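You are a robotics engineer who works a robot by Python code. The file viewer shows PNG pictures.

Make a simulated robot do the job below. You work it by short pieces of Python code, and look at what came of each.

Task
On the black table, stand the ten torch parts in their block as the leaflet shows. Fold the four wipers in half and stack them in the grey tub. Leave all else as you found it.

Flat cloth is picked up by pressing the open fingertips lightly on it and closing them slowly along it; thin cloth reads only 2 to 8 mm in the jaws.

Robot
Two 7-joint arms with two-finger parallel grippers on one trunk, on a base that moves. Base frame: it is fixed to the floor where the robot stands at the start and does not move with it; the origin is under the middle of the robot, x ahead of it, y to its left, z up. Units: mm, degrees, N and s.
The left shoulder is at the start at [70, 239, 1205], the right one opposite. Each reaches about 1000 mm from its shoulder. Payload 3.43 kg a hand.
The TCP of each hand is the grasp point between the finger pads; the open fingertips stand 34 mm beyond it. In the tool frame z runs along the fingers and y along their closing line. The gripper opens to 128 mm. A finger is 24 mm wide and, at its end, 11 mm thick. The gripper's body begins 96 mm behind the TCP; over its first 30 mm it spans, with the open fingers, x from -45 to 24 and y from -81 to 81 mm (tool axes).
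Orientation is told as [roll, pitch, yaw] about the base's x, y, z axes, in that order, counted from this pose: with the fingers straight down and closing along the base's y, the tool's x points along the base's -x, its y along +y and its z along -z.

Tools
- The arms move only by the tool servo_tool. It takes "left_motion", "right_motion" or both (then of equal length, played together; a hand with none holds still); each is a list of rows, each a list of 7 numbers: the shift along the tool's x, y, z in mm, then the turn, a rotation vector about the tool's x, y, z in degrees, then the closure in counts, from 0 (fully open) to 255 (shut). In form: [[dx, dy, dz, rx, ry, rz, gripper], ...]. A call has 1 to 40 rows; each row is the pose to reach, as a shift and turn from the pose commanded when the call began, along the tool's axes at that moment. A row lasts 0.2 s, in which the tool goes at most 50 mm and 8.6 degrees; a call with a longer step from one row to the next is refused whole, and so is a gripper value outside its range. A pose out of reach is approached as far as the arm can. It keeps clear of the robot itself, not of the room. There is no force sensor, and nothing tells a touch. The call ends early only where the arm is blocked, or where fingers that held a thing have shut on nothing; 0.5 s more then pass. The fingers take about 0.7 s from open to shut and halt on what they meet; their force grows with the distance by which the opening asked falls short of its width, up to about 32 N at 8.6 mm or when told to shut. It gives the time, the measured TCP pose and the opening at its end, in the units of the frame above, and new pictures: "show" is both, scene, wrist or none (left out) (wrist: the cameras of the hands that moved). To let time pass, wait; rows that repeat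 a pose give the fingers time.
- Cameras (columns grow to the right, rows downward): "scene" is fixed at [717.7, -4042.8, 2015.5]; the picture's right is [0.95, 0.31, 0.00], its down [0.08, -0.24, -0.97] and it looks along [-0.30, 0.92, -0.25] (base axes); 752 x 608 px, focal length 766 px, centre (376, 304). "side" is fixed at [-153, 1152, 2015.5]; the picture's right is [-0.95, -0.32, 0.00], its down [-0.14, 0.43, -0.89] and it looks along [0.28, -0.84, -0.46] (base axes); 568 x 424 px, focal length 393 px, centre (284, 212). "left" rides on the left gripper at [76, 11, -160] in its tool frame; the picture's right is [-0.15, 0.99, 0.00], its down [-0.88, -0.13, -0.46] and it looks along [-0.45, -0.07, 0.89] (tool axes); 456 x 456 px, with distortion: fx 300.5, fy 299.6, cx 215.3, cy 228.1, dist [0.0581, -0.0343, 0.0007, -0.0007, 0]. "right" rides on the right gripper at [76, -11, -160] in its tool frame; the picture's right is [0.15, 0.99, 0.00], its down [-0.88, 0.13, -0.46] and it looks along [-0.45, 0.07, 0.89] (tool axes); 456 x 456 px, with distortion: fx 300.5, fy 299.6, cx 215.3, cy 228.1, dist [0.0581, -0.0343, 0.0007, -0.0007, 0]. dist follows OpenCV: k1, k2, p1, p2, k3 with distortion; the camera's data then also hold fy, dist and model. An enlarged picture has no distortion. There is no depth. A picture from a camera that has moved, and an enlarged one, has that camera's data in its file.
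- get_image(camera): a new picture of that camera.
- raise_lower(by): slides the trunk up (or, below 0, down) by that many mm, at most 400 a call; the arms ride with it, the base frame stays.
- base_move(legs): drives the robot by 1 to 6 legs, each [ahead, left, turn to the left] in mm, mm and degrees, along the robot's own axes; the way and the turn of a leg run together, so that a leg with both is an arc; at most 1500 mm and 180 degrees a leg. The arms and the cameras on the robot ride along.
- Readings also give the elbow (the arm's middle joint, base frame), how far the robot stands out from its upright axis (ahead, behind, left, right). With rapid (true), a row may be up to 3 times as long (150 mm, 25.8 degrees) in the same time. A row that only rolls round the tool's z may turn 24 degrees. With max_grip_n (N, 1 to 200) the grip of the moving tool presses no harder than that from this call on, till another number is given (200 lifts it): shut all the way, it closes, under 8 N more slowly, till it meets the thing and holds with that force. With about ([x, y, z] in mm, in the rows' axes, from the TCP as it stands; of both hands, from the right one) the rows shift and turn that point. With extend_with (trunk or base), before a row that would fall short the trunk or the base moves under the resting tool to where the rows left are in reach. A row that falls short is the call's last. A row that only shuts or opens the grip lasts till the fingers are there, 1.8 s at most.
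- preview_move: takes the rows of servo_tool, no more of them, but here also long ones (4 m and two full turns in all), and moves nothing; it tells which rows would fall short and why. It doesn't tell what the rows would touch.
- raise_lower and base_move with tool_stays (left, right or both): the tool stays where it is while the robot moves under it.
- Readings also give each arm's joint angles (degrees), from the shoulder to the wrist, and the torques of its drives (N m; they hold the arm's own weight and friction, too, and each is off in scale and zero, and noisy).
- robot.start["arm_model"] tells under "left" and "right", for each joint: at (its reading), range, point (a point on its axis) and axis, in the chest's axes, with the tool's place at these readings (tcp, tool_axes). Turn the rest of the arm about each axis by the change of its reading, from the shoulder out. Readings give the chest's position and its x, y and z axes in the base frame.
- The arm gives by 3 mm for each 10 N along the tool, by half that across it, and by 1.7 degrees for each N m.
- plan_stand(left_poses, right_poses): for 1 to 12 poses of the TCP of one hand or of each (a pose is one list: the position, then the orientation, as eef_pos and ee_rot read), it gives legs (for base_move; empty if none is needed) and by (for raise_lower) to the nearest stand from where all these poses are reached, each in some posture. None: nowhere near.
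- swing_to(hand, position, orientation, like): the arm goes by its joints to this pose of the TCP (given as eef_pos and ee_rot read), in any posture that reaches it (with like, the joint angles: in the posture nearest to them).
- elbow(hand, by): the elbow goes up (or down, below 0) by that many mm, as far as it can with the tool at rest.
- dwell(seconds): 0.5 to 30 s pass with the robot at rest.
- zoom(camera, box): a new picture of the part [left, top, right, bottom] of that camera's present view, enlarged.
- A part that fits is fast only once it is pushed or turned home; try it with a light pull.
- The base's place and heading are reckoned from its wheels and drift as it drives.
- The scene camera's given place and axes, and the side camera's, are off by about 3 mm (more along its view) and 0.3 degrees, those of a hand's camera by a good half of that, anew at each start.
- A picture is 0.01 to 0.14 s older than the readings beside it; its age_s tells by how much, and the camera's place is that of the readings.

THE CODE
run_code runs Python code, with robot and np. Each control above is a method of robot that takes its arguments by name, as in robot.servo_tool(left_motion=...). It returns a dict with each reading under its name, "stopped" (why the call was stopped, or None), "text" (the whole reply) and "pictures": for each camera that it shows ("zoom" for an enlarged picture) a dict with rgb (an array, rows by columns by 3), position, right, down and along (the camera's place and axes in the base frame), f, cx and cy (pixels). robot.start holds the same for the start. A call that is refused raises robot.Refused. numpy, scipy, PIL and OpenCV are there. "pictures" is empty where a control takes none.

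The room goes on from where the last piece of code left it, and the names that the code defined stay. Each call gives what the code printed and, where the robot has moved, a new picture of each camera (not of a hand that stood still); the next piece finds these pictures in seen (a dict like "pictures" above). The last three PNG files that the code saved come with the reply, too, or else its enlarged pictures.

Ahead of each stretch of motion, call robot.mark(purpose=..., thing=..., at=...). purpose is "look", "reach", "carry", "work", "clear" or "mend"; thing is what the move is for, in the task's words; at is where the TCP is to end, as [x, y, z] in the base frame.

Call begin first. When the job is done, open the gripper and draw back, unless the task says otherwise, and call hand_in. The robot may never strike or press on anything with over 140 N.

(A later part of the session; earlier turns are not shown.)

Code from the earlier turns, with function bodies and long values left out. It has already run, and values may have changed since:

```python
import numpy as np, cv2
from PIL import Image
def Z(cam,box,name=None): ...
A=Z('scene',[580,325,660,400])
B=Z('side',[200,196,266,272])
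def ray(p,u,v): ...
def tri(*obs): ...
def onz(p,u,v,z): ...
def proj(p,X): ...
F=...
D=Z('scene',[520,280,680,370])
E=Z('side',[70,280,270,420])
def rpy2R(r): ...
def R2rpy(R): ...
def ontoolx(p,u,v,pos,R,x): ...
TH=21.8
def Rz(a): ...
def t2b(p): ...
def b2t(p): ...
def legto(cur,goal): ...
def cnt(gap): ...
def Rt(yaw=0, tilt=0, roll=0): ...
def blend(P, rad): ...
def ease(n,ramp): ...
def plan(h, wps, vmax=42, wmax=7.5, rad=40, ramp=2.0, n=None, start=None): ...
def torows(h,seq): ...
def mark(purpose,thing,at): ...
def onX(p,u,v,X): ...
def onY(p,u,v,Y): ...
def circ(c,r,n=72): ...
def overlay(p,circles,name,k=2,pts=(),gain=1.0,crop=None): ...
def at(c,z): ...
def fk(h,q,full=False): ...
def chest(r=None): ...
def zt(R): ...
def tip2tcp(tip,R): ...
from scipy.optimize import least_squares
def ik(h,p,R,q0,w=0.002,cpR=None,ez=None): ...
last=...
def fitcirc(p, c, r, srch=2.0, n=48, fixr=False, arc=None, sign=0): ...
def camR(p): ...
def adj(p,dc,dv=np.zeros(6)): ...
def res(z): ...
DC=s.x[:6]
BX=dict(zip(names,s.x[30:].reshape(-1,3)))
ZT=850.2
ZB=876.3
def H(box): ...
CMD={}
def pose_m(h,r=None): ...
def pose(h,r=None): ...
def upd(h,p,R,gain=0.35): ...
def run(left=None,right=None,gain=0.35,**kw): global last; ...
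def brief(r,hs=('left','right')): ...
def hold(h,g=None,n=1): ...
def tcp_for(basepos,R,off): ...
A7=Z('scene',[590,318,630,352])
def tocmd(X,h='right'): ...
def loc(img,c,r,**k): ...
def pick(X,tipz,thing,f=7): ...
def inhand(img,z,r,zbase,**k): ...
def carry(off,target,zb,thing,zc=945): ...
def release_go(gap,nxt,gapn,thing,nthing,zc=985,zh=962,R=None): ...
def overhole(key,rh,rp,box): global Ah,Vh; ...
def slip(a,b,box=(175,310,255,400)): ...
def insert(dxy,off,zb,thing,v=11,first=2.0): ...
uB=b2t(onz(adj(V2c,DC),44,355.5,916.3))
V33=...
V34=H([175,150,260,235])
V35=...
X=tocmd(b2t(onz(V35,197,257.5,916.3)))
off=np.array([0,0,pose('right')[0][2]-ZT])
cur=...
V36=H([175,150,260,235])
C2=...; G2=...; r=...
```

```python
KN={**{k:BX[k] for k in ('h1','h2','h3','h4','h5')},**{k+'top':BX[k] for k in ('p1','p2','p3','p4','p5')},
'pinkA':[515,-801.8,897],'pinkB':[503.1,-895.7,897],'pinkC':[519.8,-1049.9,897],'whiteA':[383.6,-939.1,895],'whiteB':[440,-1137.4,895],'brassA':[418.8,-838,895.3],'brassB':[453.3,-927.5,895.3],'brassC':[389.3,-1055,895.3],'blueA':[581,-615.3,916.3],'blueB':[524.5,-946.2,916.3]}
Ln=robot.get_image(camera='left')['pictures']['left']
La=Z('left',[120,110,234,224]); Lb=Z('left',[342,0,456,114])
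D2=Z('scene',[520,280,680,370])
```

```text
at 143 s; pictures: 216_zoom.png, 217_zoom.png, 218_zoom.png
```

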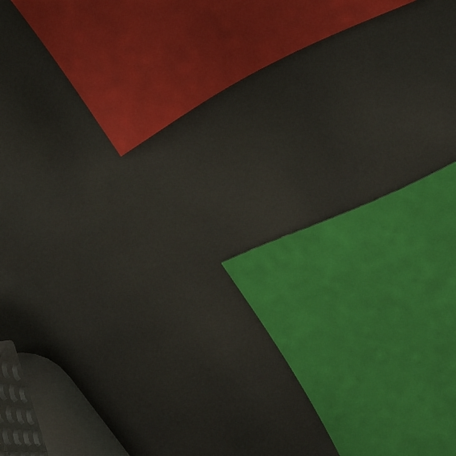

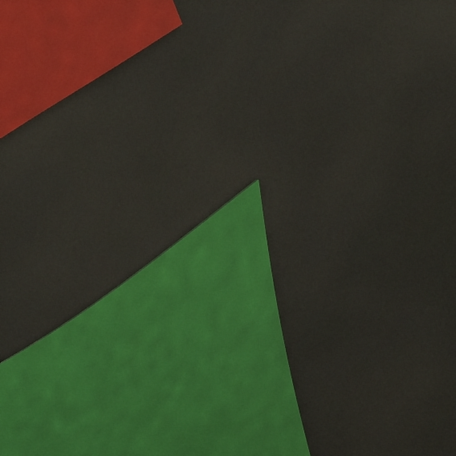

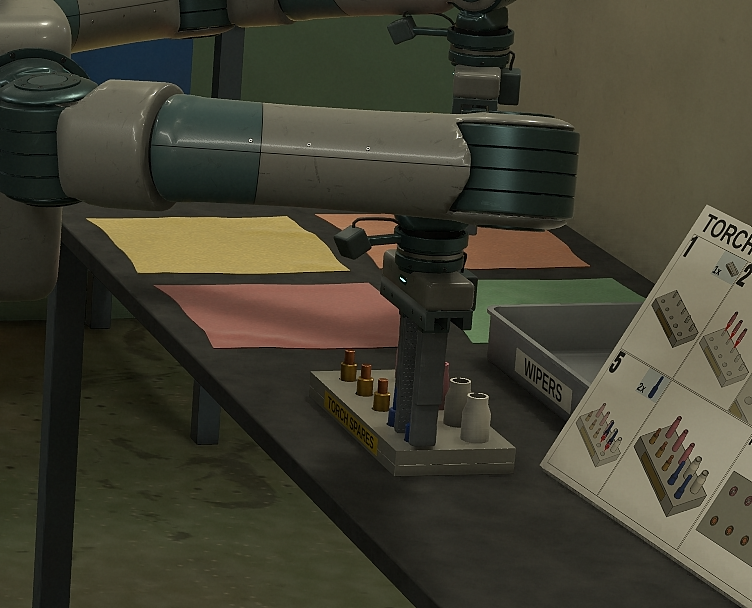

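```python
np.set_printoptions(precision=1)
CW={'yel_nearL':[(D,87,219),(C2,439,369),(E,491,351)],'yel_farL':[(D,289,216),(C2,278,373),(E,276,356)],'yel_farR':[(D,350,270),(C2,308,253),(E,317,196)],'yel_nearR':[(D,138,273),(C2,446,250),(E,500,192)],
'org_nearL':[(D,315,214),(E,243,363)],'org_farL':[(D,517,211),(E,25,368)],'org_farR':[(D,590,266),(E,102,206)],'org_nearR':[(D,380,267),(E,288,201)],
'red_nearL':[(D,154,285),(E,498,166)],'red_farL':[(D,370,282),(E,320,169),(Lb,182,24)],'red_farR':[(D,441,345),(G2,406,368),(La,121,156)],'red_nearR':[(D,214,347),(C2,450,146)],
'grn_nearL':[(D,398,280),(E,293,174),(Lb,259,180)],'grn_farL':[(D,613,278),(E,112,178)],'grn_nearR':[(D,473,343),(G2,360,375),(La,221,263)],'grn_farR':[(G2,65,381),(E,166,63)]}
cn=list(CW)
def which(p):
    return 0 if p['position'][1]<-3000 else (1 if p['position'][1]>1000 else 2)
def res(z):
    dc=z[:18].reshape(3,6); zc=z[18]; X=z[19:].reshape(-1,2)
    e=[dc[:2,:3].ravel()/10,dc[:2,3:].ravel()/0.35,dc[2,:3]/1.8,dc[2,3:]/0.2,[(zc-852)/1]]
    a,b=adj(A,dc[0]),adj(B,dc[1])
    for k,P in KN.items():
        e+=[(proj(a,t2b(P))-F[k][0])/1.5,(proj(b,t2b(P))-F[k][1])/1.2]
    for k,x in zip(cn,X):
        for p,u,v in CW[k]: e.append((proj(adj(p,dc[which(p)]),t2b([*x,zc]))-[u,v])/1.2)
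    return np.concatenate(e)
x0=np.array([b2t(onz(*CW[k][1],855))[:2] for k in cn])
s=least_squares(res,np.r_[np.zeros(18),852,x0.ravel()],loss='soft_l1')
DS=s.x[:18].reshape(3,6); np.set_printoptions(precision=2); print(DS,s.x[18],s.cost); np.set_printoptions(precision=1)
WC=dict(zip(cn,s.x[19:].reshape(-1,2)))
for k in cn: print(k,WC[k])
def topview(p,z,xr,yr,k=1.0):
    xs=np.arange(xr[1],xr[0],-1/k); ys=np.arange(yr[1],yr[0],-1/k)
    XX,YY=np.meshgrid(xs,ys,indexing='ij'); P=np.stack([XX.ravel(),YY.ravel(),np.full(XX.size,z)],1)
    q=proj(p,(Rz(TH)@P.T).T).reshape(*XX.shape,2).astype(np.float32)-0.5
    im=cv2.remap(p['rgb'],q[...,0],q[...,1],cv2.INTER_LINEAR)
    for x in range(int(np.ceil(xr[0]/50))*50,xr[1],50):
        v=int((xr[1]-x)*k); cv2.line(im,(0,v),(8,v),(255,255,255),1); cv2.putText(im,str(x),(10,v+4),0,0.35,(255,255,255),1)
    for y in range(int(np.ceil(yr[0]/50))*50,yr[1],50):
        u=int((yr[1]-y)*k); cv2.line(im,(u,0),(u,8),(255,255,255),1); cv2.putText(im,str(y),(u-14,20),0,0.35,(255,255,255),1)
    return im
Image.fromarray(topview(adj(C2,DS[1]),852,(320,980),(-750,320),1.0)).save('a.png')
g2=adj(G2,DS[1]); d_=adj(D,DS[0])
X,e=tri((adj(A7,DS[0]),598,158),(g2,382,281)); print('tub nearL rim',b2t(X),e)
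zr=b2t(X)[2]
Image.fromarray(topview(g2,zr,(600,920),(-750,-330),2.0)).save('b.png')
Image.fromarray(topview(adj(V33 if False else robot.start['pictures']['left'],np.zeros(6)),zr,(600,920),(-750,-330),2.0)).save('c.png')
```

```text
[[ 29.66   5.25 -23.02  -0.15  -0.68   0.  ]
 [ 12.33  -3.61   5.24  -0.16  -0.26  -0.23]
 [ -1.22   0.17   0.14  -0.02  -0.11   0.02]] 850.9272507695201 20.844572646314486
yel_nearL [365.  225.4]
yel_farL [618.3 219.6]
yel_farR [614.3 -29.4]
yel_nearR [362.  -24.6]
org_nearL [654.6 227.3]
org_farL [908.2 220.8]
org_farR [903.9 -26.3]
org_nearR [652.3 -22. ]
red_nearL [366.8 -74.6]
red_farL [618.7 -80.7]
red_farR [ 616.2 -329.5]
red_nearR [ 364.1 -323.2]
grn_nearL [656.4 -73.5]
grn_farL [909.3 -79.4]
grn_nearR [ 653.9 -322.7]
grn_farR [ 906.4 -327.2]
tub nearL rim [ 641.2 -382.6  907.1] [2.494913061443454, 2.494913061443504]
at 143 s; pictures: a.png, b.png, c.png
```

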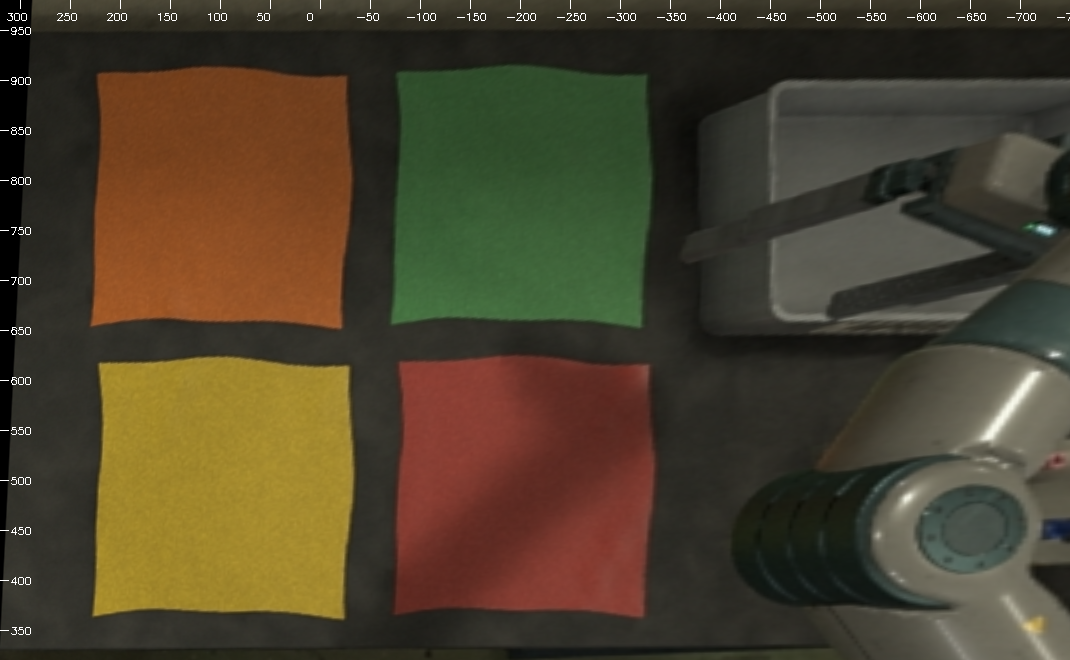

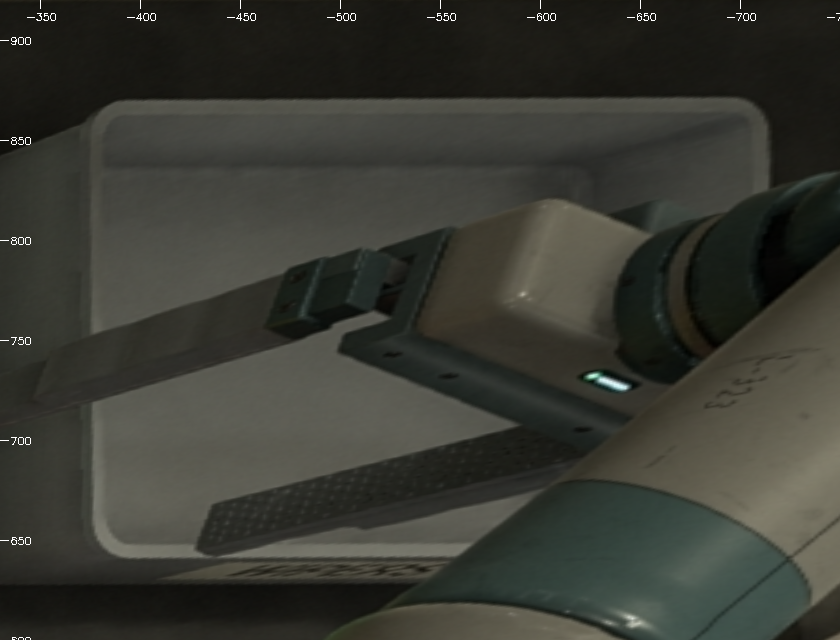

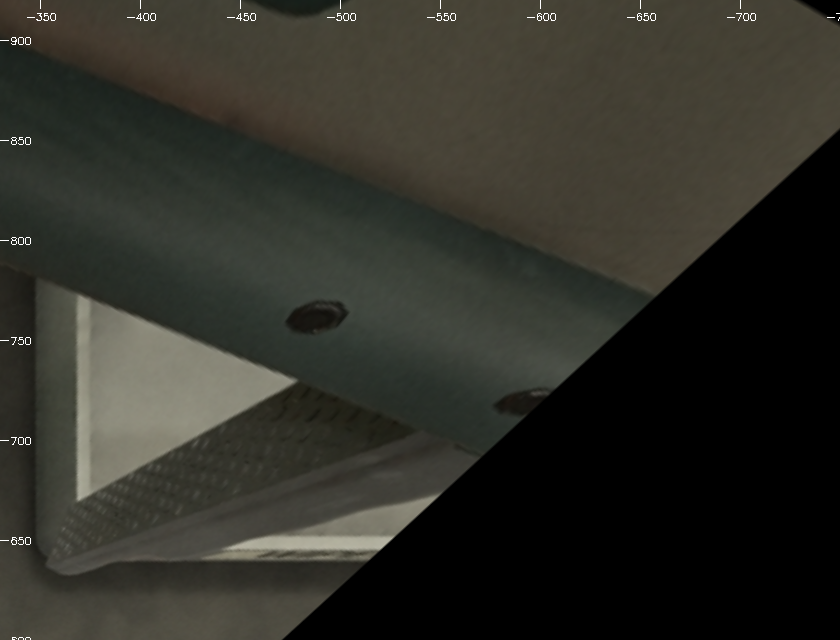

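```python
np.set_printoptions(precision=0)
def chest_at(xb,yb,dz=0): return (t2b([xb+1.5,yb,1200+dz]),Rz(TH))
DH=80
def RL(t=0): return Rt(yaw=-90,tilt=-t)
def RR(t=0): return Rt(yaw=90,tilt=-t)
ql=np.array(last['left_joint angles']); qr=np.array(last['right_joint angles'])
def seg_dist(P,a,b):
    t=np.clip((P-a)@(b-a)/((b-a)@(b-a)),0,1); return np.linalg.norm(P-(a+t[:,None]*(b-a)),axis=1).min()
LF=np.array([[566,-744,852],[716,-729,1112],[749,-1150,1113],[601,-1170,855]],float)
LP=np.array([(LF[0]*(1-u)+LF[1]*u)*(1-v)+(LF[3]*(1-u)+LF[2]*u)*v for u in np.linspace(0,1,30) for v in np.linspace(0,1,40)])
cpR=chest_at(120,-365)
for nm,c,t in [('green',[782,-201,850],0),('red',[491,-202,850],0),('redup',[491,-202,1040],0),('greenup',[782,-201,1040],0),('tubhi',[845,-530,1040],8),('touch',[845,-530,955],10),('mid',[780,-530,900],18),('end',[720,-530,862],25)]:
    for h,R,s,q0 in (('left',RL(t),1,[95,30,-95,90,90,-85,-30]),('right',RR(t),-1,[95,30,-100,90,90,-80,-30])):
        p=tip2tcp(np.array(c)+[0,s*DH,0],R); q,e=ik(h,t2b(p),R,np.array(q0,float),cpR=cpR,ez=40)
        pts=b2t(cpR[0]+(cpR[1]@fk(h,q,True)[2].T).T); cam=p+b2t(R@np.array([76,11*s,-160]))
        print(nm,h,q,round(e,1),'elbow',pts[3],'wrist',pts[5],'leaflet: forearm %.0f cam %.0f'%(seg_dist(LP,pts[3],pts[5]),np.linalg.norm(LP-cam,axis=1).min()))
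np.set_printoptions(precision=1)
print(b2t([*last['robot x, y, heading'][:2],0]),last['robot x, y, heading'])
```

```text
green left [  98.   35. -117.   88.   98.  -68.  -40.] 0.0 elbow [ 553.   98. 1240.] wrist [ 782. -121. 1120.] leaflet: forearm 612 cam 692
green right [  97.   -4. -119.   65.  110.  -67.  -27.] 0.0 elbow [ 612. -547. 1240.] wrist [ 782. -281. 1120.] leaflet: forearm 246 cam 386
red left [ 101.   51. -122.  143.   76.  -70.    2.] 1.7 elbow [ 474.  194. 1240.] wrist [ 494. -122. 1120.] leaflet: forearm 642 cam 707
red right [  96.    0. -110.  119.   86.  -69.   29.] 0.0 elbow [ 614. -573. 1240.] wrist [ 491. -282. 1120.] leaflet: forearm 226 cam 408
redup left [  96.   55.  -74.  142.  110. -100.   -0.] 0.0 elbow [ 458.  207. 1240.] wrist [ 491. -122. 1310.] leaflet: forearm 677 cam 726
redup right [  94.    2.  -75.  118.  101. -101.   28.] 0.0 elbow [ 615. -589. 1240.] wrist [ 491. -282. 1310.] leaflet: forearm 215 cam 445
greenup left [  95.   37.  -82.   87.   94. -102.  -40.] 0.0 elbow [ 545.  110. 1240.] wrist [ 782. -121. 1310.] leaflet: forearm 643 cam 699
greenup right [  94.   -1.  -79.   64.   89. -102.  -25.] 0.0 elbow [ 614. -566. 1240.] wrist [ 782. -281. 1310.] leaflet: forearm 231 cam 399
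tubhi left [ 94.  -4. -79.  55.  80. -98. -32.] 0.0 elbow [ 611. -183. 1240.] wrist [ 807. -450. 1307.] leaflet: forearm 353 cam 392
tubhi right [ 95.  35. -82.  80.  87. -96. -45.] 0.0 elbow [ 554. -823. 1240.] wrist [ 808. -610. 1307.] leaflet: forearm 165 cam 171
touch left [ 96.  -2. -98.  61.  90. -81. -27.] 0.0 elbow [ 613. -168. 1240.] wrist [ 798. -450. 1221.] leaflet: forearm 311 cam 372
touch right [ 97.  37. -98.  85.  88. -79. -42.] 0.0 elbow [ 546. -835. 1240.] wrist [ 798. -610. 1221.] leaflet: forearm 122 cam 120
mid left [  96.    3. -106.   86.   79.  -73.   -4.] 0.0 elbow [ 615. -133. 1240.] wrist [ 697. -450. 1157.] leaflet: forearm 283 cam 356
mid right [  98.   45. -109.  107.   75.  -68.  -23.] 0.0 elbow [ 512. -881. 1240.] wrist [ 697. -610. 1157.] leaflet: forearm 105 cam 50
end left [  97.    2. -113.  102.   67.  -72.   17.] 0.0 elbow [ 615. -139. 1240.] wrist [ 606. -450. 1107.] leaflet: forearm 297 cam 360
end right [ 100.   48. -120.  123.   56.  -63.   -3.] 0.0 elbow [ 494. -900. 1240.] wrist [ 606. -610. 1107.] leaflet: forearm 140 cam 53
[ -25.6 -556.4    0. ] [182.9, -526.1, 21.6]
at 143 s; pictures: none, as the robot has not moved
```

```python
def both(wl,wr,**k):
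    n=max(len(plan('left',wl,**k)),len(plan('right',wr,**k)))
    return plan('left',wl,n=n,**k),plan('right',wr,n=n,**k)
def pv2(l,r_):
    t=robot.preview_move(left_motion=torows('left',l),right_motion=torows('right',r_))['text']; print(len(l),t); return 'every row' in t
p=b2t(pose('right')[0])
l,r_=both([([657,-302,1000],RL(),cnt(60))],[(at(p,1005),Rt(),None),([657,-462,1000],RR(),cnt(60))],rad=30,vmax=42,wmax=8)
for a,b in zip(l,r_): print(b2t(a[0]),b2t(b[0]),R2rpy(Rz(TH).T@b[1]))
if pv2(l,r_):
    mark('reach','green wiper',[782,-201,1000])
    r=run(left=l,right=r_,gain=0.6)
    A40=Z('scene',[590,322,640,362])
```

```text
[ 655.1 -272.2 1013.2] [ 445.6 -724.6  928.9] [-0.  0.  0.]
[ 655.3 -274.3 1012.3] [ 445.6 -724.6  967.3] [-0.  0.  0.]
[ 655.4 -276.6 1011.3] [ 454.2 -713.9 1001.7] [0.  0.  0.6]
[ 655.5 -278.8 1010.3] [ 465.6 -699.8 1004.5] [0.  0.  8.5]
[ 655.7 -281.1 1009.3] [ 484.2 -676.7 1004.1] [ 0.   0.  16.4]
[ 655.8 -283.3 1008.3] [ 502.7 -653.7 1003.6] [ 0.   0.  24.3]
[ 656.  -285.6 1007.3] [ 521.3 -630.6 1003.2] [ 0.   0.  32.2]
[ 656.1 -287.8 1006.3] [ 539.9 -607.5 1002.8] [ 0.   0.  40.1]
[ 656.2 -290.1 1005.3] [ 558.5 -584.4 1002.3] [ 0.  0. 48.]
[ 656.4 -292.3 1004.3] [ 577.  -561.4 1001.9] [ 0.   0.  55.9]
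[ 656.5 -294.6 1003.3] [ 595.6 -538.3 1001.5] [ 0.   0.  63.9]
[ 656.7 -296.8 1002.3] [ 614.2 -515.2 1001. ] [ 0.   0.  71.8]
[ 656.8 -299.1 1001.3] [ 632.7 -492.1 1000.6] [ 0.   0.  79.7]
[ 656.9 -301.1 1000.4] [ 649.9 -470.8 1000.2] [ 0.  0. 87.]
[ 657. -302. 1000.] [ 657. -462. 1000.] [ 0.  0. 90.]
15 every row is in reach
t=147.0 stopped=None
 left T[ 655.8 -302.7 1000.4] rpy[ -0.1  -0.3 -89.9] gap 61.6 q[ 87.  38. -80.  86.  87. -98. -42.]
 right T[ 656.  -461.9 1000.4] rpy[-0.1  0.2 89.8] gap 59.8 q[ 96.  -2. -96.  61.  98. -87. -27.]
at 147 s; pictures: scene, right, left, side, 221_zoom.png
```

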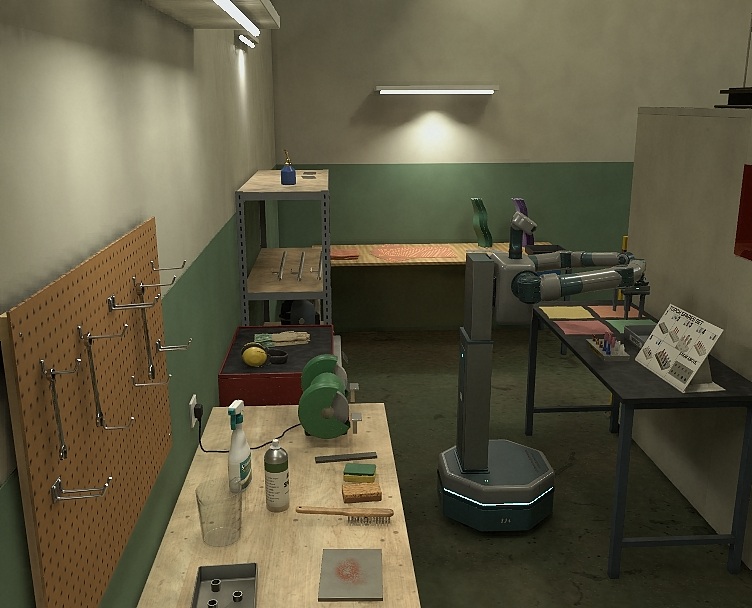

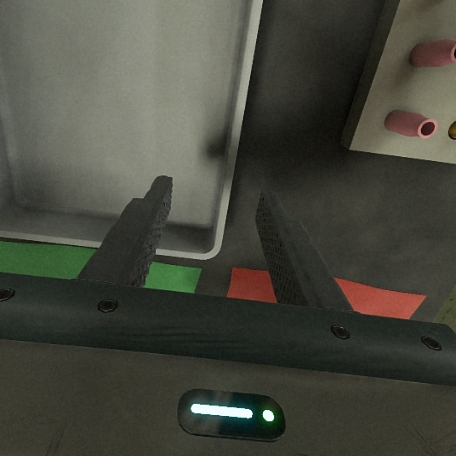

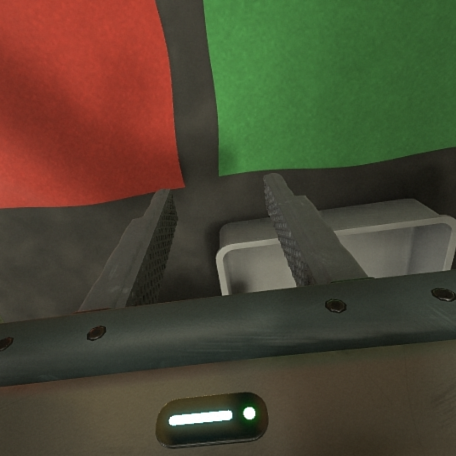

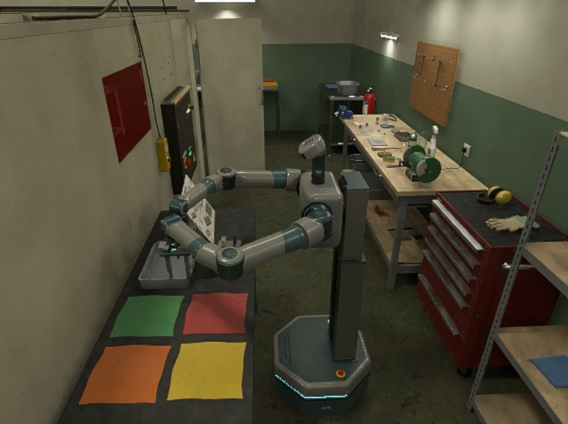

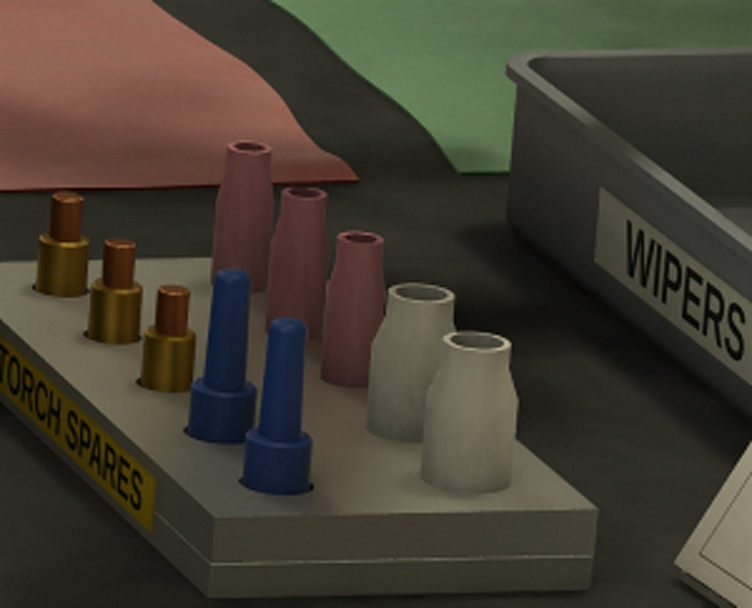

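```python
R41=adj(seen['right'],DC); L41=seen['left']
print('rim corner',[ (b2t(x[0]),x[1]) for x in [tri((R41,218,255),(L41,221,248))]])
print('grn nearR',b2t(onz(R41,201,268,852)),b2t(onz(L41,219,175,852)),'red farR',b2t(onz(R41,232,267,852)),b2t(onz(L41,185,187,852)))
Image.fromarray(np.hstack([topview(R41,908,(560,920),(-640,-300),1.5),topview(L41,908,(560,920),(-640,-300),1.5)])).save('a.png')
def drive(xb,yb,purpose,thing,atp):
    global last
    g=t2b([xb,yb,0]); leg=legto(last['robot x, y, heading'],[g[0],g[1],TH]); print(leg)
    mark(purpose,thing,atp); r=robot.base_move(legs=[leg]); last=r; CMD.clear(); brief(r)
    print('base',b2t([*r['robot x, y, heading'][:2],0]),r['robot x, y, heading'][2],r['stopped'])
    return r
r=drive(100,-375,'reach','green wiper',[782,-201,1000])
```

```text
rim corner [(array([ 646. , -379.3,  905.4]), [4.709037595332457, 4.709037595332329])]
grn nearR [ 654.1 -324.3  852. ] [ 657.3 -321.5  852. ] red farR [ 616.4 -331.4  852. ] [ 619.2 -329.4  852. ]
[125.23983108043737, 181.61852399048692, 0.1999999999999993]
t=149.7 stopped=None
 left T[ 783.8 -119.3 1000.7] rpy[  0.   -0.1 -90.1] gap 61.6 q[ 87.  38. -80.  86.  87. -98. -42.]
 right T[ 783.6 -279.  1000.1] rpy[-0.1  0.2 89.7] gap 59.8 q[ 96.  -2. -96.  61.  98. -87. -27.]
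base [ 101.  -369.1    0. ] 21.4 None
at 150 s; pictures: scene, right, left, side, a.png
```

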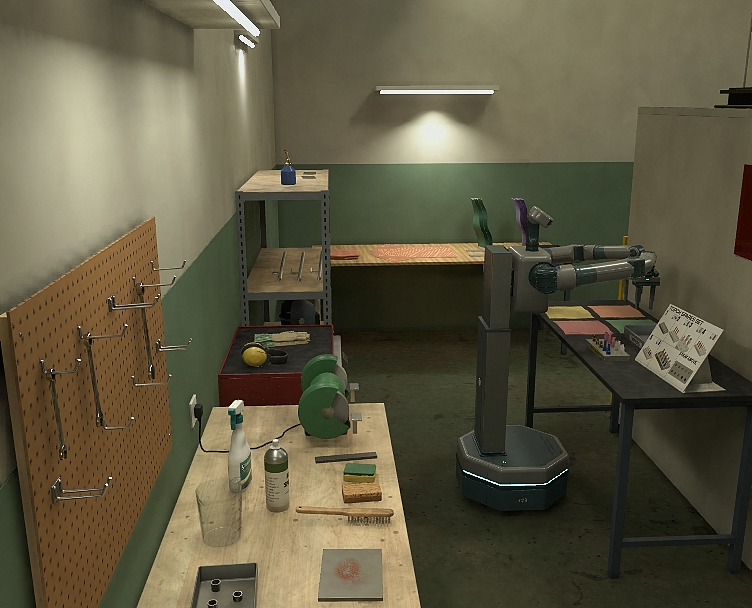

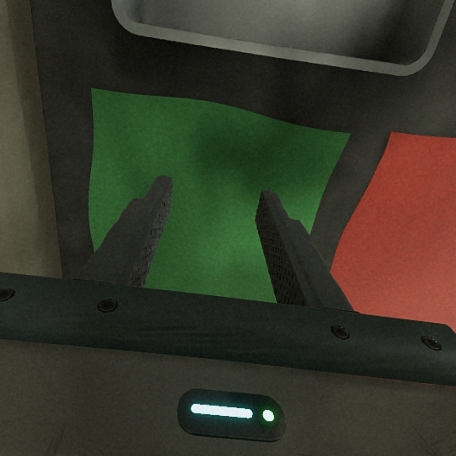

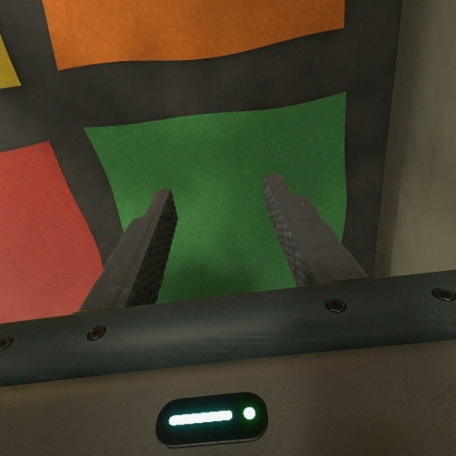

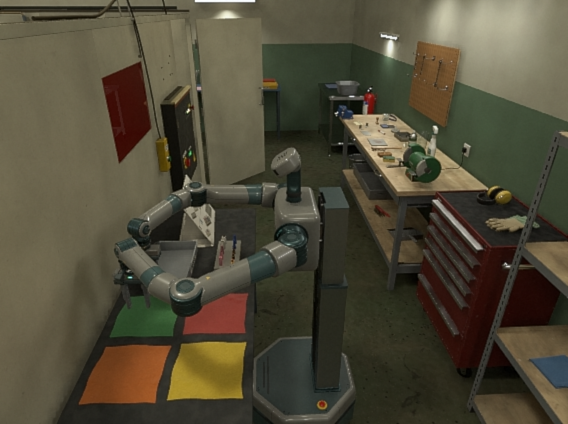

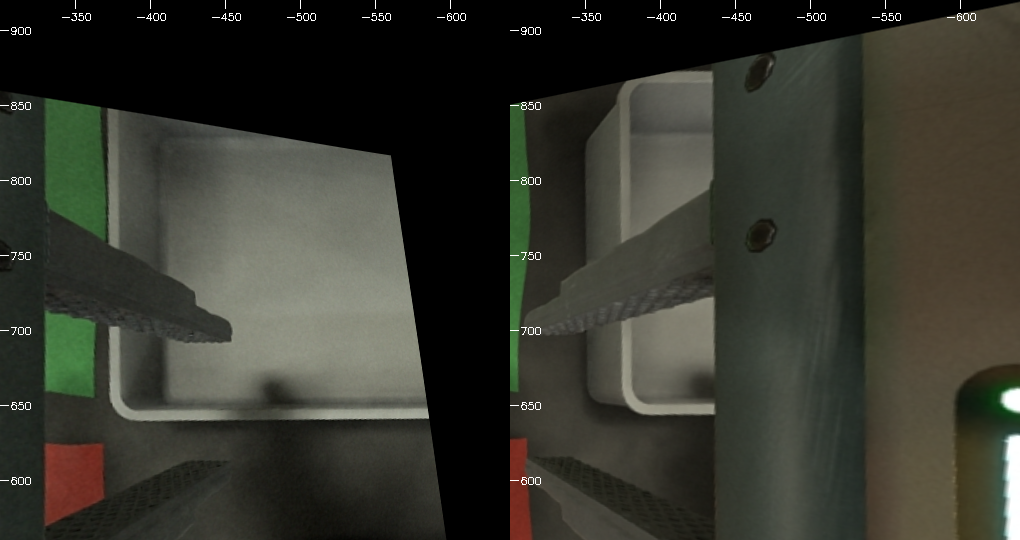

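```python
Lf=Z('left',[150,130,302,282]); Rf=H([140,130,292,282])
R42=adj(seen['right'],DC); L42=seen['left']
```

```text
at 150 s; pictures: 225_zoom.png, 226_zoom.png
```

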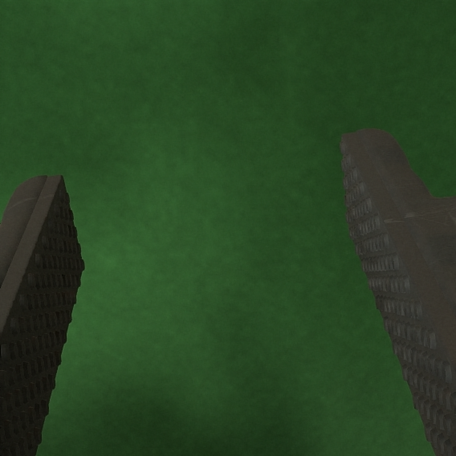

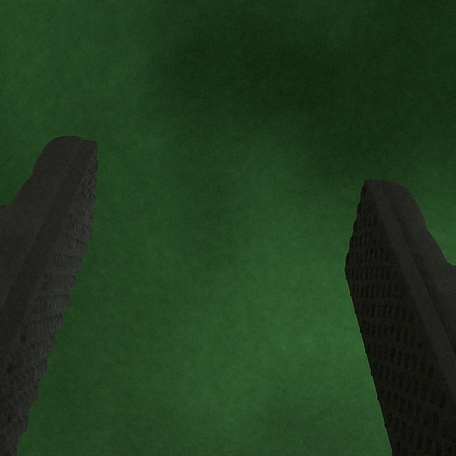

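```python
def ontoolz(p,u,v,pos,R,z):
    o,d=ray(p,u,v); o=R.T@(o-pos); d=R.T@d; return o+d*(z-o[2])/d[2]
pl_,Rl_=pose_m('left'); pr_,Rr_=pose_m('right')
a=[ontoolz(Lf,*uv,pl_,Rl_,34) for uv in ((63,176),(345,133))]; b=[ontoolz(Rf,*uv,pr_,Rr_,34) for uv in ((97,141),(365,180))]
print(a,b)
# shift of the left camera (tool axes) that centres its fingertips as the right one's are
sh=-np.array([(a[0][0]+a[1][0]-b[0][0]-b[1][0])/2,(a[0][1]+a[1][1])/2,0])
DL=np.r_[camR(Lf).T@Rl_@sh,0,0,0]; print(sh,DL)
def corner(p,uv,z=852,win=5):
    g=cv2.cvtColor(p['rgb'],cv2.COLOR_RGB2GRAY) if False else p['rgb'].max(2)
    c=cv2.cornerSubPix(np.ascontiguousarray(g),np.array([[uv]],np.float32),(win,win),(-1,-1),(3,40,0.01))[0,0]+0.5
    if np.linalg.norm(c-uv)>3: c=np.array(uv,float)
    return b2t(onz(p,*c,z))
L42a=adj(L42,DL)
gc=dict(nL=corner(L42a,(84,128)),fL=corner(L42a,(346,92)),nR=corner(R42,(350,134)),fR=corner(R42,(92,88)))
for k,v in gc.items(): print(k,v)
print('red farL',corner(L42a,(49,141)),'red farR',corner(R42,(392,132)),'org nR',corner(L42a,(58,70)),'org fR',corner(L42a,(344,27)))
Image.fromarray(np.hstack([topview(L42a,852,(600,960),(-260,0),1.5),topview(R42,852,(600,960),(-400,-140),1.5),topview(R42,907,(600,960),(-480,-330),1.5)])).save('a.png')
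```

```text
[array([ 11.8, -28.3,  34. ]), array([12.6, 35.5, 34. ])] [array([ 11.2, -30.4,  34. ]), array([10.9, 30.9, 34. ])]
[-1.2 -3.6 -0. ] [-3.4  1.5  0.8  0.   0.   0. ]
nL [658.  -73.2 852. ]
fL [908.9 -78.1 852. ]
nR [ 655.1 -321.9  852. ]
fR [ 906.2 -326.9  852. ]
red farL [620.4 -80.4 852. ] red farR [ 617.2 -328.4  852. ] org nR [653.4 -23.2 852. ] org fR [904.5 -28.1 852. ]
at 150 s; pictures: a.png
```

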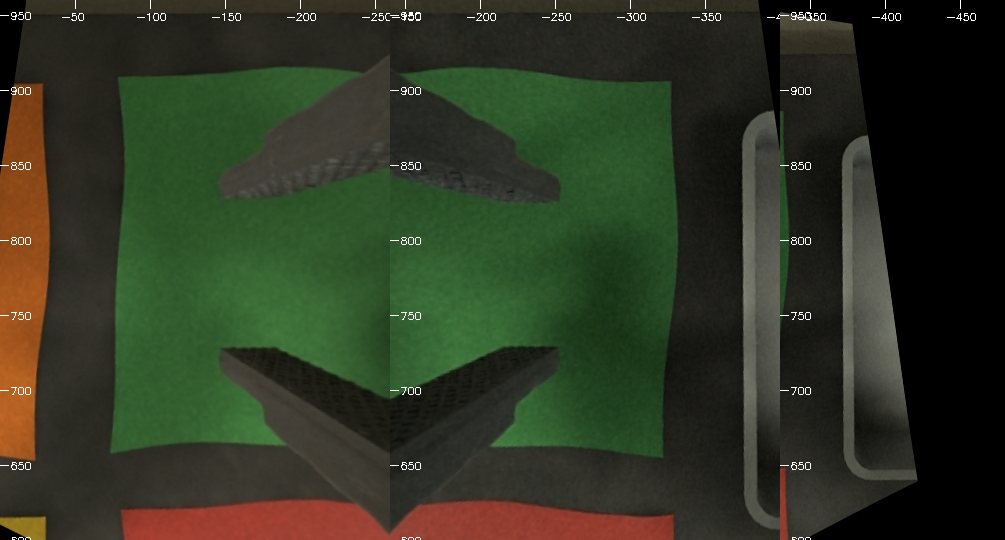

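```python
zp=ZT-0.3+34
gl=np.array([784.5,-123,zp]); gr=np.array([782.7,-283,zp])
def down(gl,gr):
    l,r_=both([(at(gl,zp+10),RL(),cnt(60))],[(at(gr,zp+10),RR(),cnt(60))],vmax=36,ramp=1.5)
    for dz in (4,0):
        l.append((t2b(gl+[0,0,dz]),RL(),cnt(60))); r_.append((t2b(gr+[0,0,dz]),RR(),cnt(60)))
    return l,r_
l,r_=down(gl,gr)
mark('reach','green wiper',(gl+gr)/2)
tq0=(np.array(last['left_joint torques']),np.array(last['right_joint torques']))
r=run(left=l,right=r_,gain=0.0,max_grip_n=200)
print(tq0,r['left_joint torques'],r['right_joint torques'])
S43=Z('scene',[615,290,675,340])
```

```text
t=151.6 stopped=None
 left T[ 784.4 -123.1  885.7] rpy[  0.1  -0.1 -90.1] gap 59.4 q[ 78.  37. -83.  84.  80. -89. -43.]
 right T[ 782.3 -282.9  885.6] rpy[-0.1  0.2 89.7] gap 59.8 q[  88.   -2. -101.   60.   93.  -80.  -27.]
(array([28.5, -0.6,  9.5,  0.3, -0.2, -0. ,  0.1]), array([28.5,  0.7,  8.6, -1.8, -0.3,  0. ,  0. ])) [26.72, 1.03, 8.21, 1.26, -0.01, 0.04, 0.16] [26.28, -1.16, 7.43, -0.85, -0.31, 0.19, -0.02]
at 152 s; pictures: scene, right, left, side, 228_zoom.png
```

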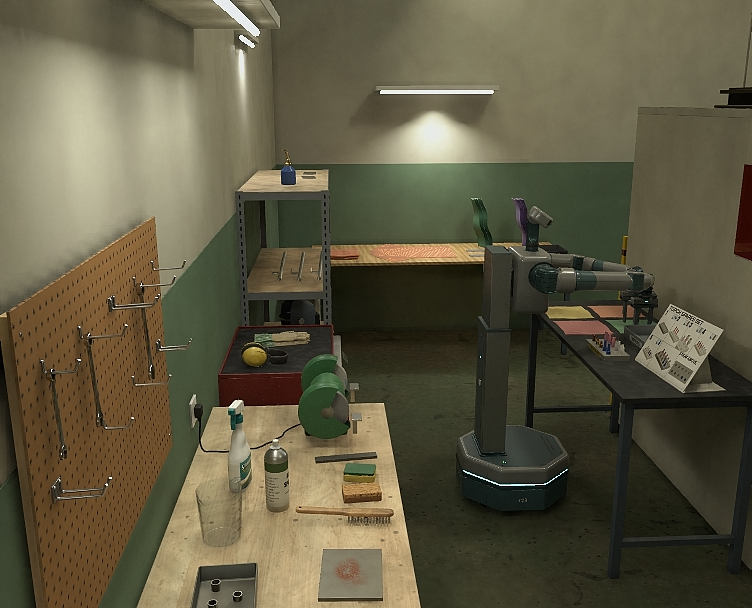

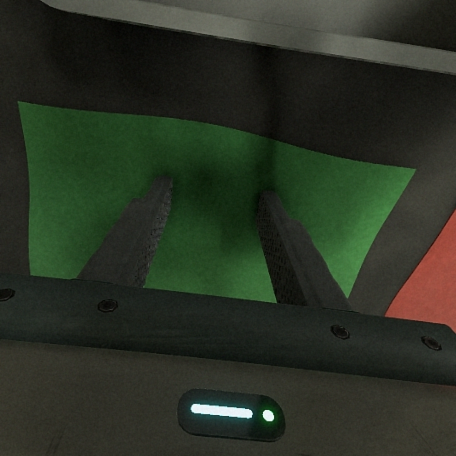

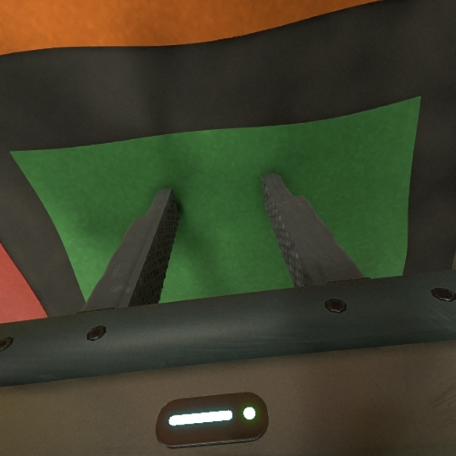

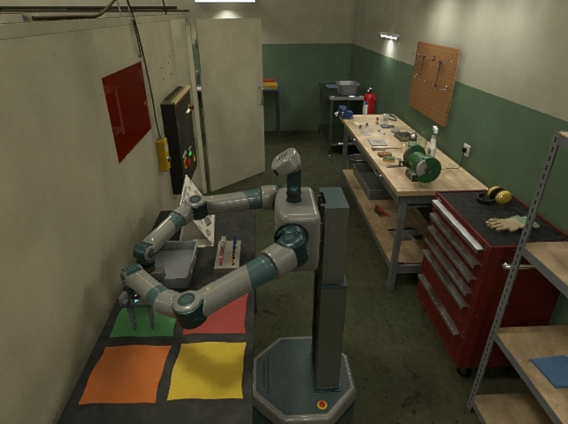

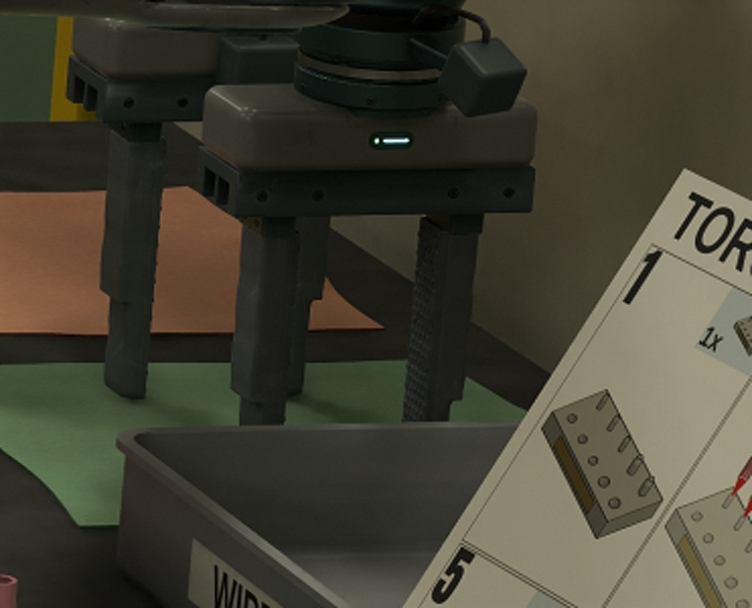

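```python
def pinch(thing):
    mark('work',thing,(b2t(pose('left')[0])+b2t(pose('right')[0]))/2)
    gs=[cnt(g) for g in (53,45,37,29,21,13,0)]
    l=[hold('left',g)[0] for g in gs]; r_=[hold('right',g)[0] for g in gs]
    return run(left=l,right=r_,gain=0.0)
r=pinch('green wiper')
S44=Z('scene',[615,290,675,340]); B44=Z('side',[100,280,190,350])
```

```text
t=158.4 stopped=None
 left T[ 783.8 -123.4  885.7] rpy[  0.   -0.3 -90.3] gap 2.5 q[ 78.  37. -83.  84.  81. -89. -44.]
 right T[ 782.5 -282.7  885.6] rpy[ 0.   0.1 90. ] gap 4.3 q[  88.   -2. -101.   60.   93.  -80.  -28.]
at 158 s; pictures: scene, right, left, side, 231_zoom.png, 232_zoom.png
```

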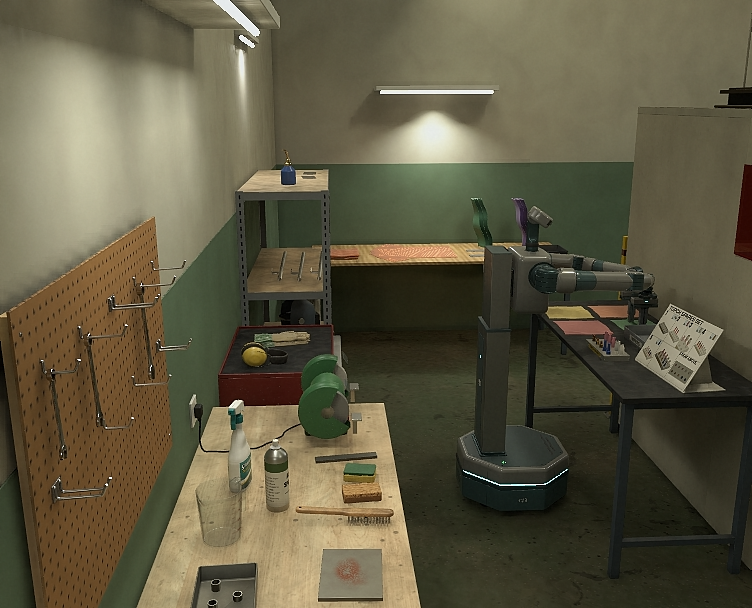

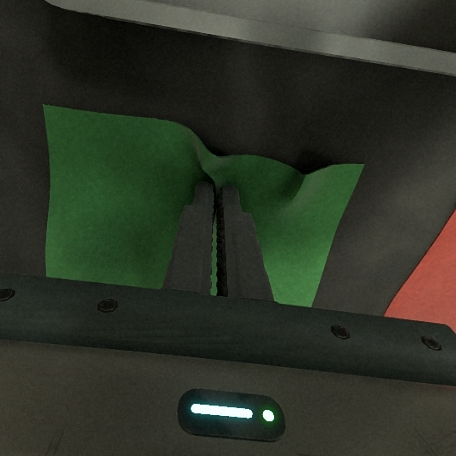

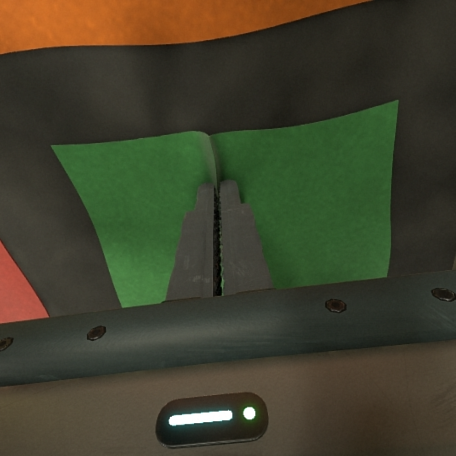

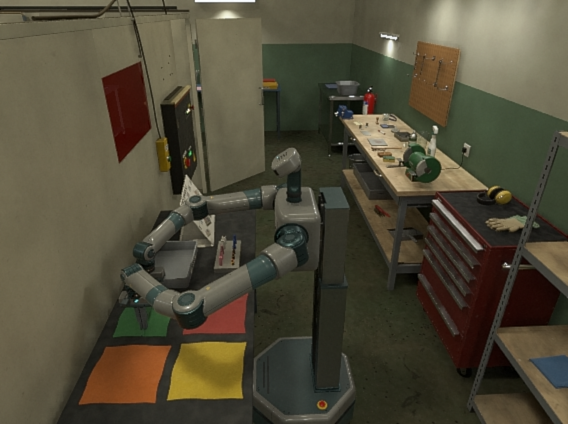

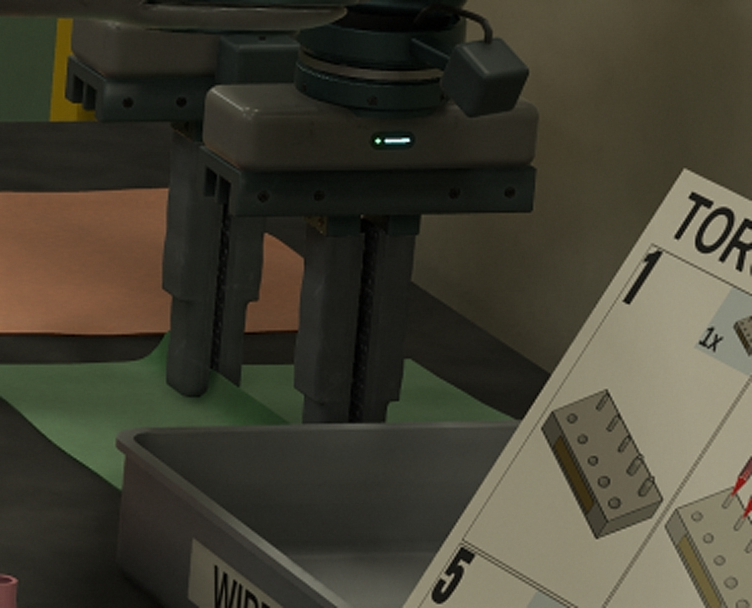

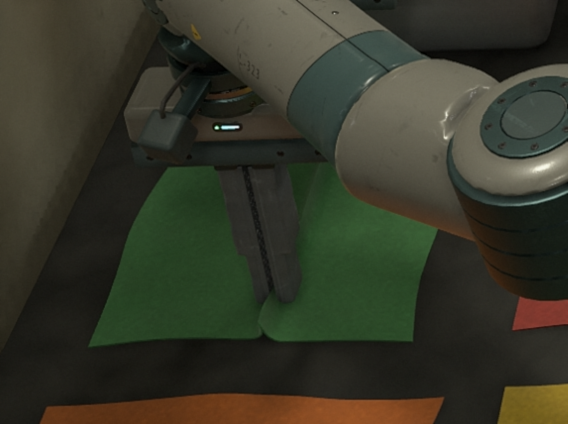

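```python
R44=adj(seen['right'],DC); L44=adj(seen['left'],DL)
print(corner(L44,(52,145)),corner(L44,(398,100)),corner(R44,(364,164)),corner(R44,(43,104)))
a=H([140,100,330,290]); b=adj(Z('left',[150,110,290,250]),DL)
ims=[np.clip(cv2.resize(x['rgb'],None,fx=1.5,fy=1.5,interpolation=cv2.INTER_CUBIC)*2.0,0,255).astype(np.uint8) for x in (a,b)]
Image.fromarray(np.hstack(ims)).save('a.png')
Image.fromarray(np.clip(np.hstack([topview(L44,852,(640,930),(-220,-50),2),topview(R44,852,(640,930),(-360,-190),2)])*1.7,0,255).astype(np.uint8)).save('b.png')
```

```text
[684.4 -73.8 852. ] [895.5 -79.2 852. ] [ 689.8 -321.   852. ] [ 892.1 -327.1  852. ]
at 158 s; pictures: a.png, b.png
```

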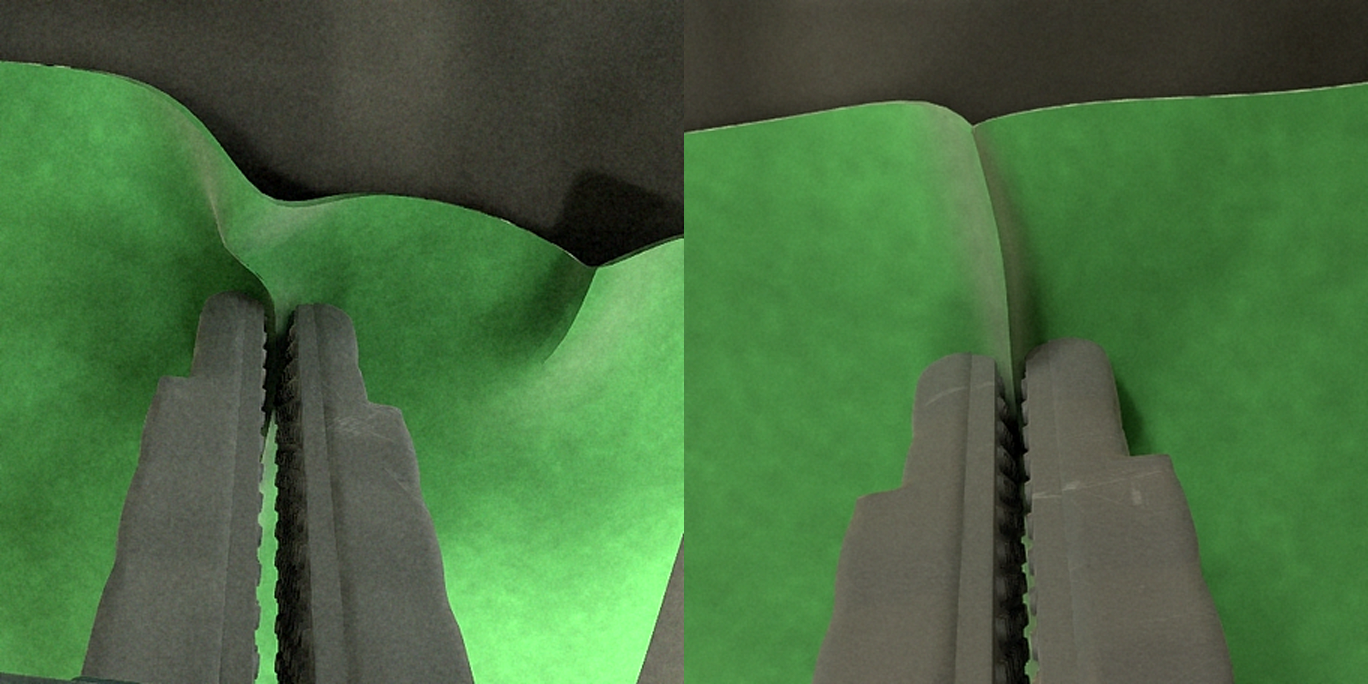

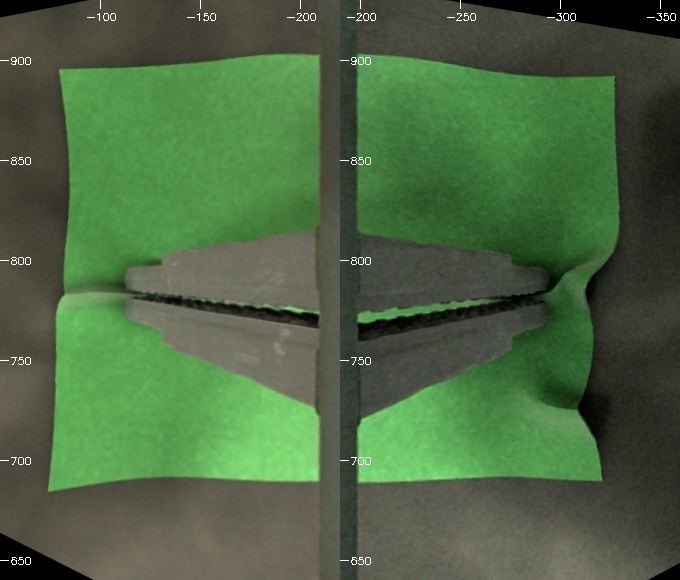

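```python
def cplan(wps,**k):
    # wps: (centre of the fingertips in the table frame, tilt, grip); both hands keep their offset
    pl,Rl=pose('left'); pr,Rr=pose('right')
    tl=b2t(pl+34*Rl[:,2]); tr=b2t(pr+34*Rr[:,2]); hd=(tl-tr)/2
    k.setdefault('hd',None); hd_=k.pop('hd'); hd=hd if hd_ is None else np.array(hd_,float)
    wl=[(tip2tcp(np.array(c)+hd,RL(t)),RL(t),g) for c,t,g in wps]; wr=[(tip2tcp(np.array(c)-hd,RR(t)),RR(t),g) for c,t,g in wps]
    return both(wl,wr,**k)
l,r_=cplan([([783.5,-203,990],0,None),([800,-225,1025],3,None)],vmax=28,rad=30)
mark('work','green wiper',[800,-225,1059])
r=run(left=l,right=r_,gain=0.3)
S45=Z('scene',[620,275,680,325]); B45=Z('side',[85,260,175,330])
```

```text
t=160.8 stopped=None
 left T[ 798.8 -145.5 1059.4] rpy[  3.    0.2 -90.2] gap 2.5 q[  91.   34.  -77.   84.   87. -101.  -41.]
 right T[ 797.3 -304.9 1059.4] rpy[-2.9  0.2 90.1] gap 2.2 q[101.   1. -95.  63.  99. -90. -29.]
at 161 s; pictures: scene, right, left, side, 237_zoom.png, 238_zoom.png
```

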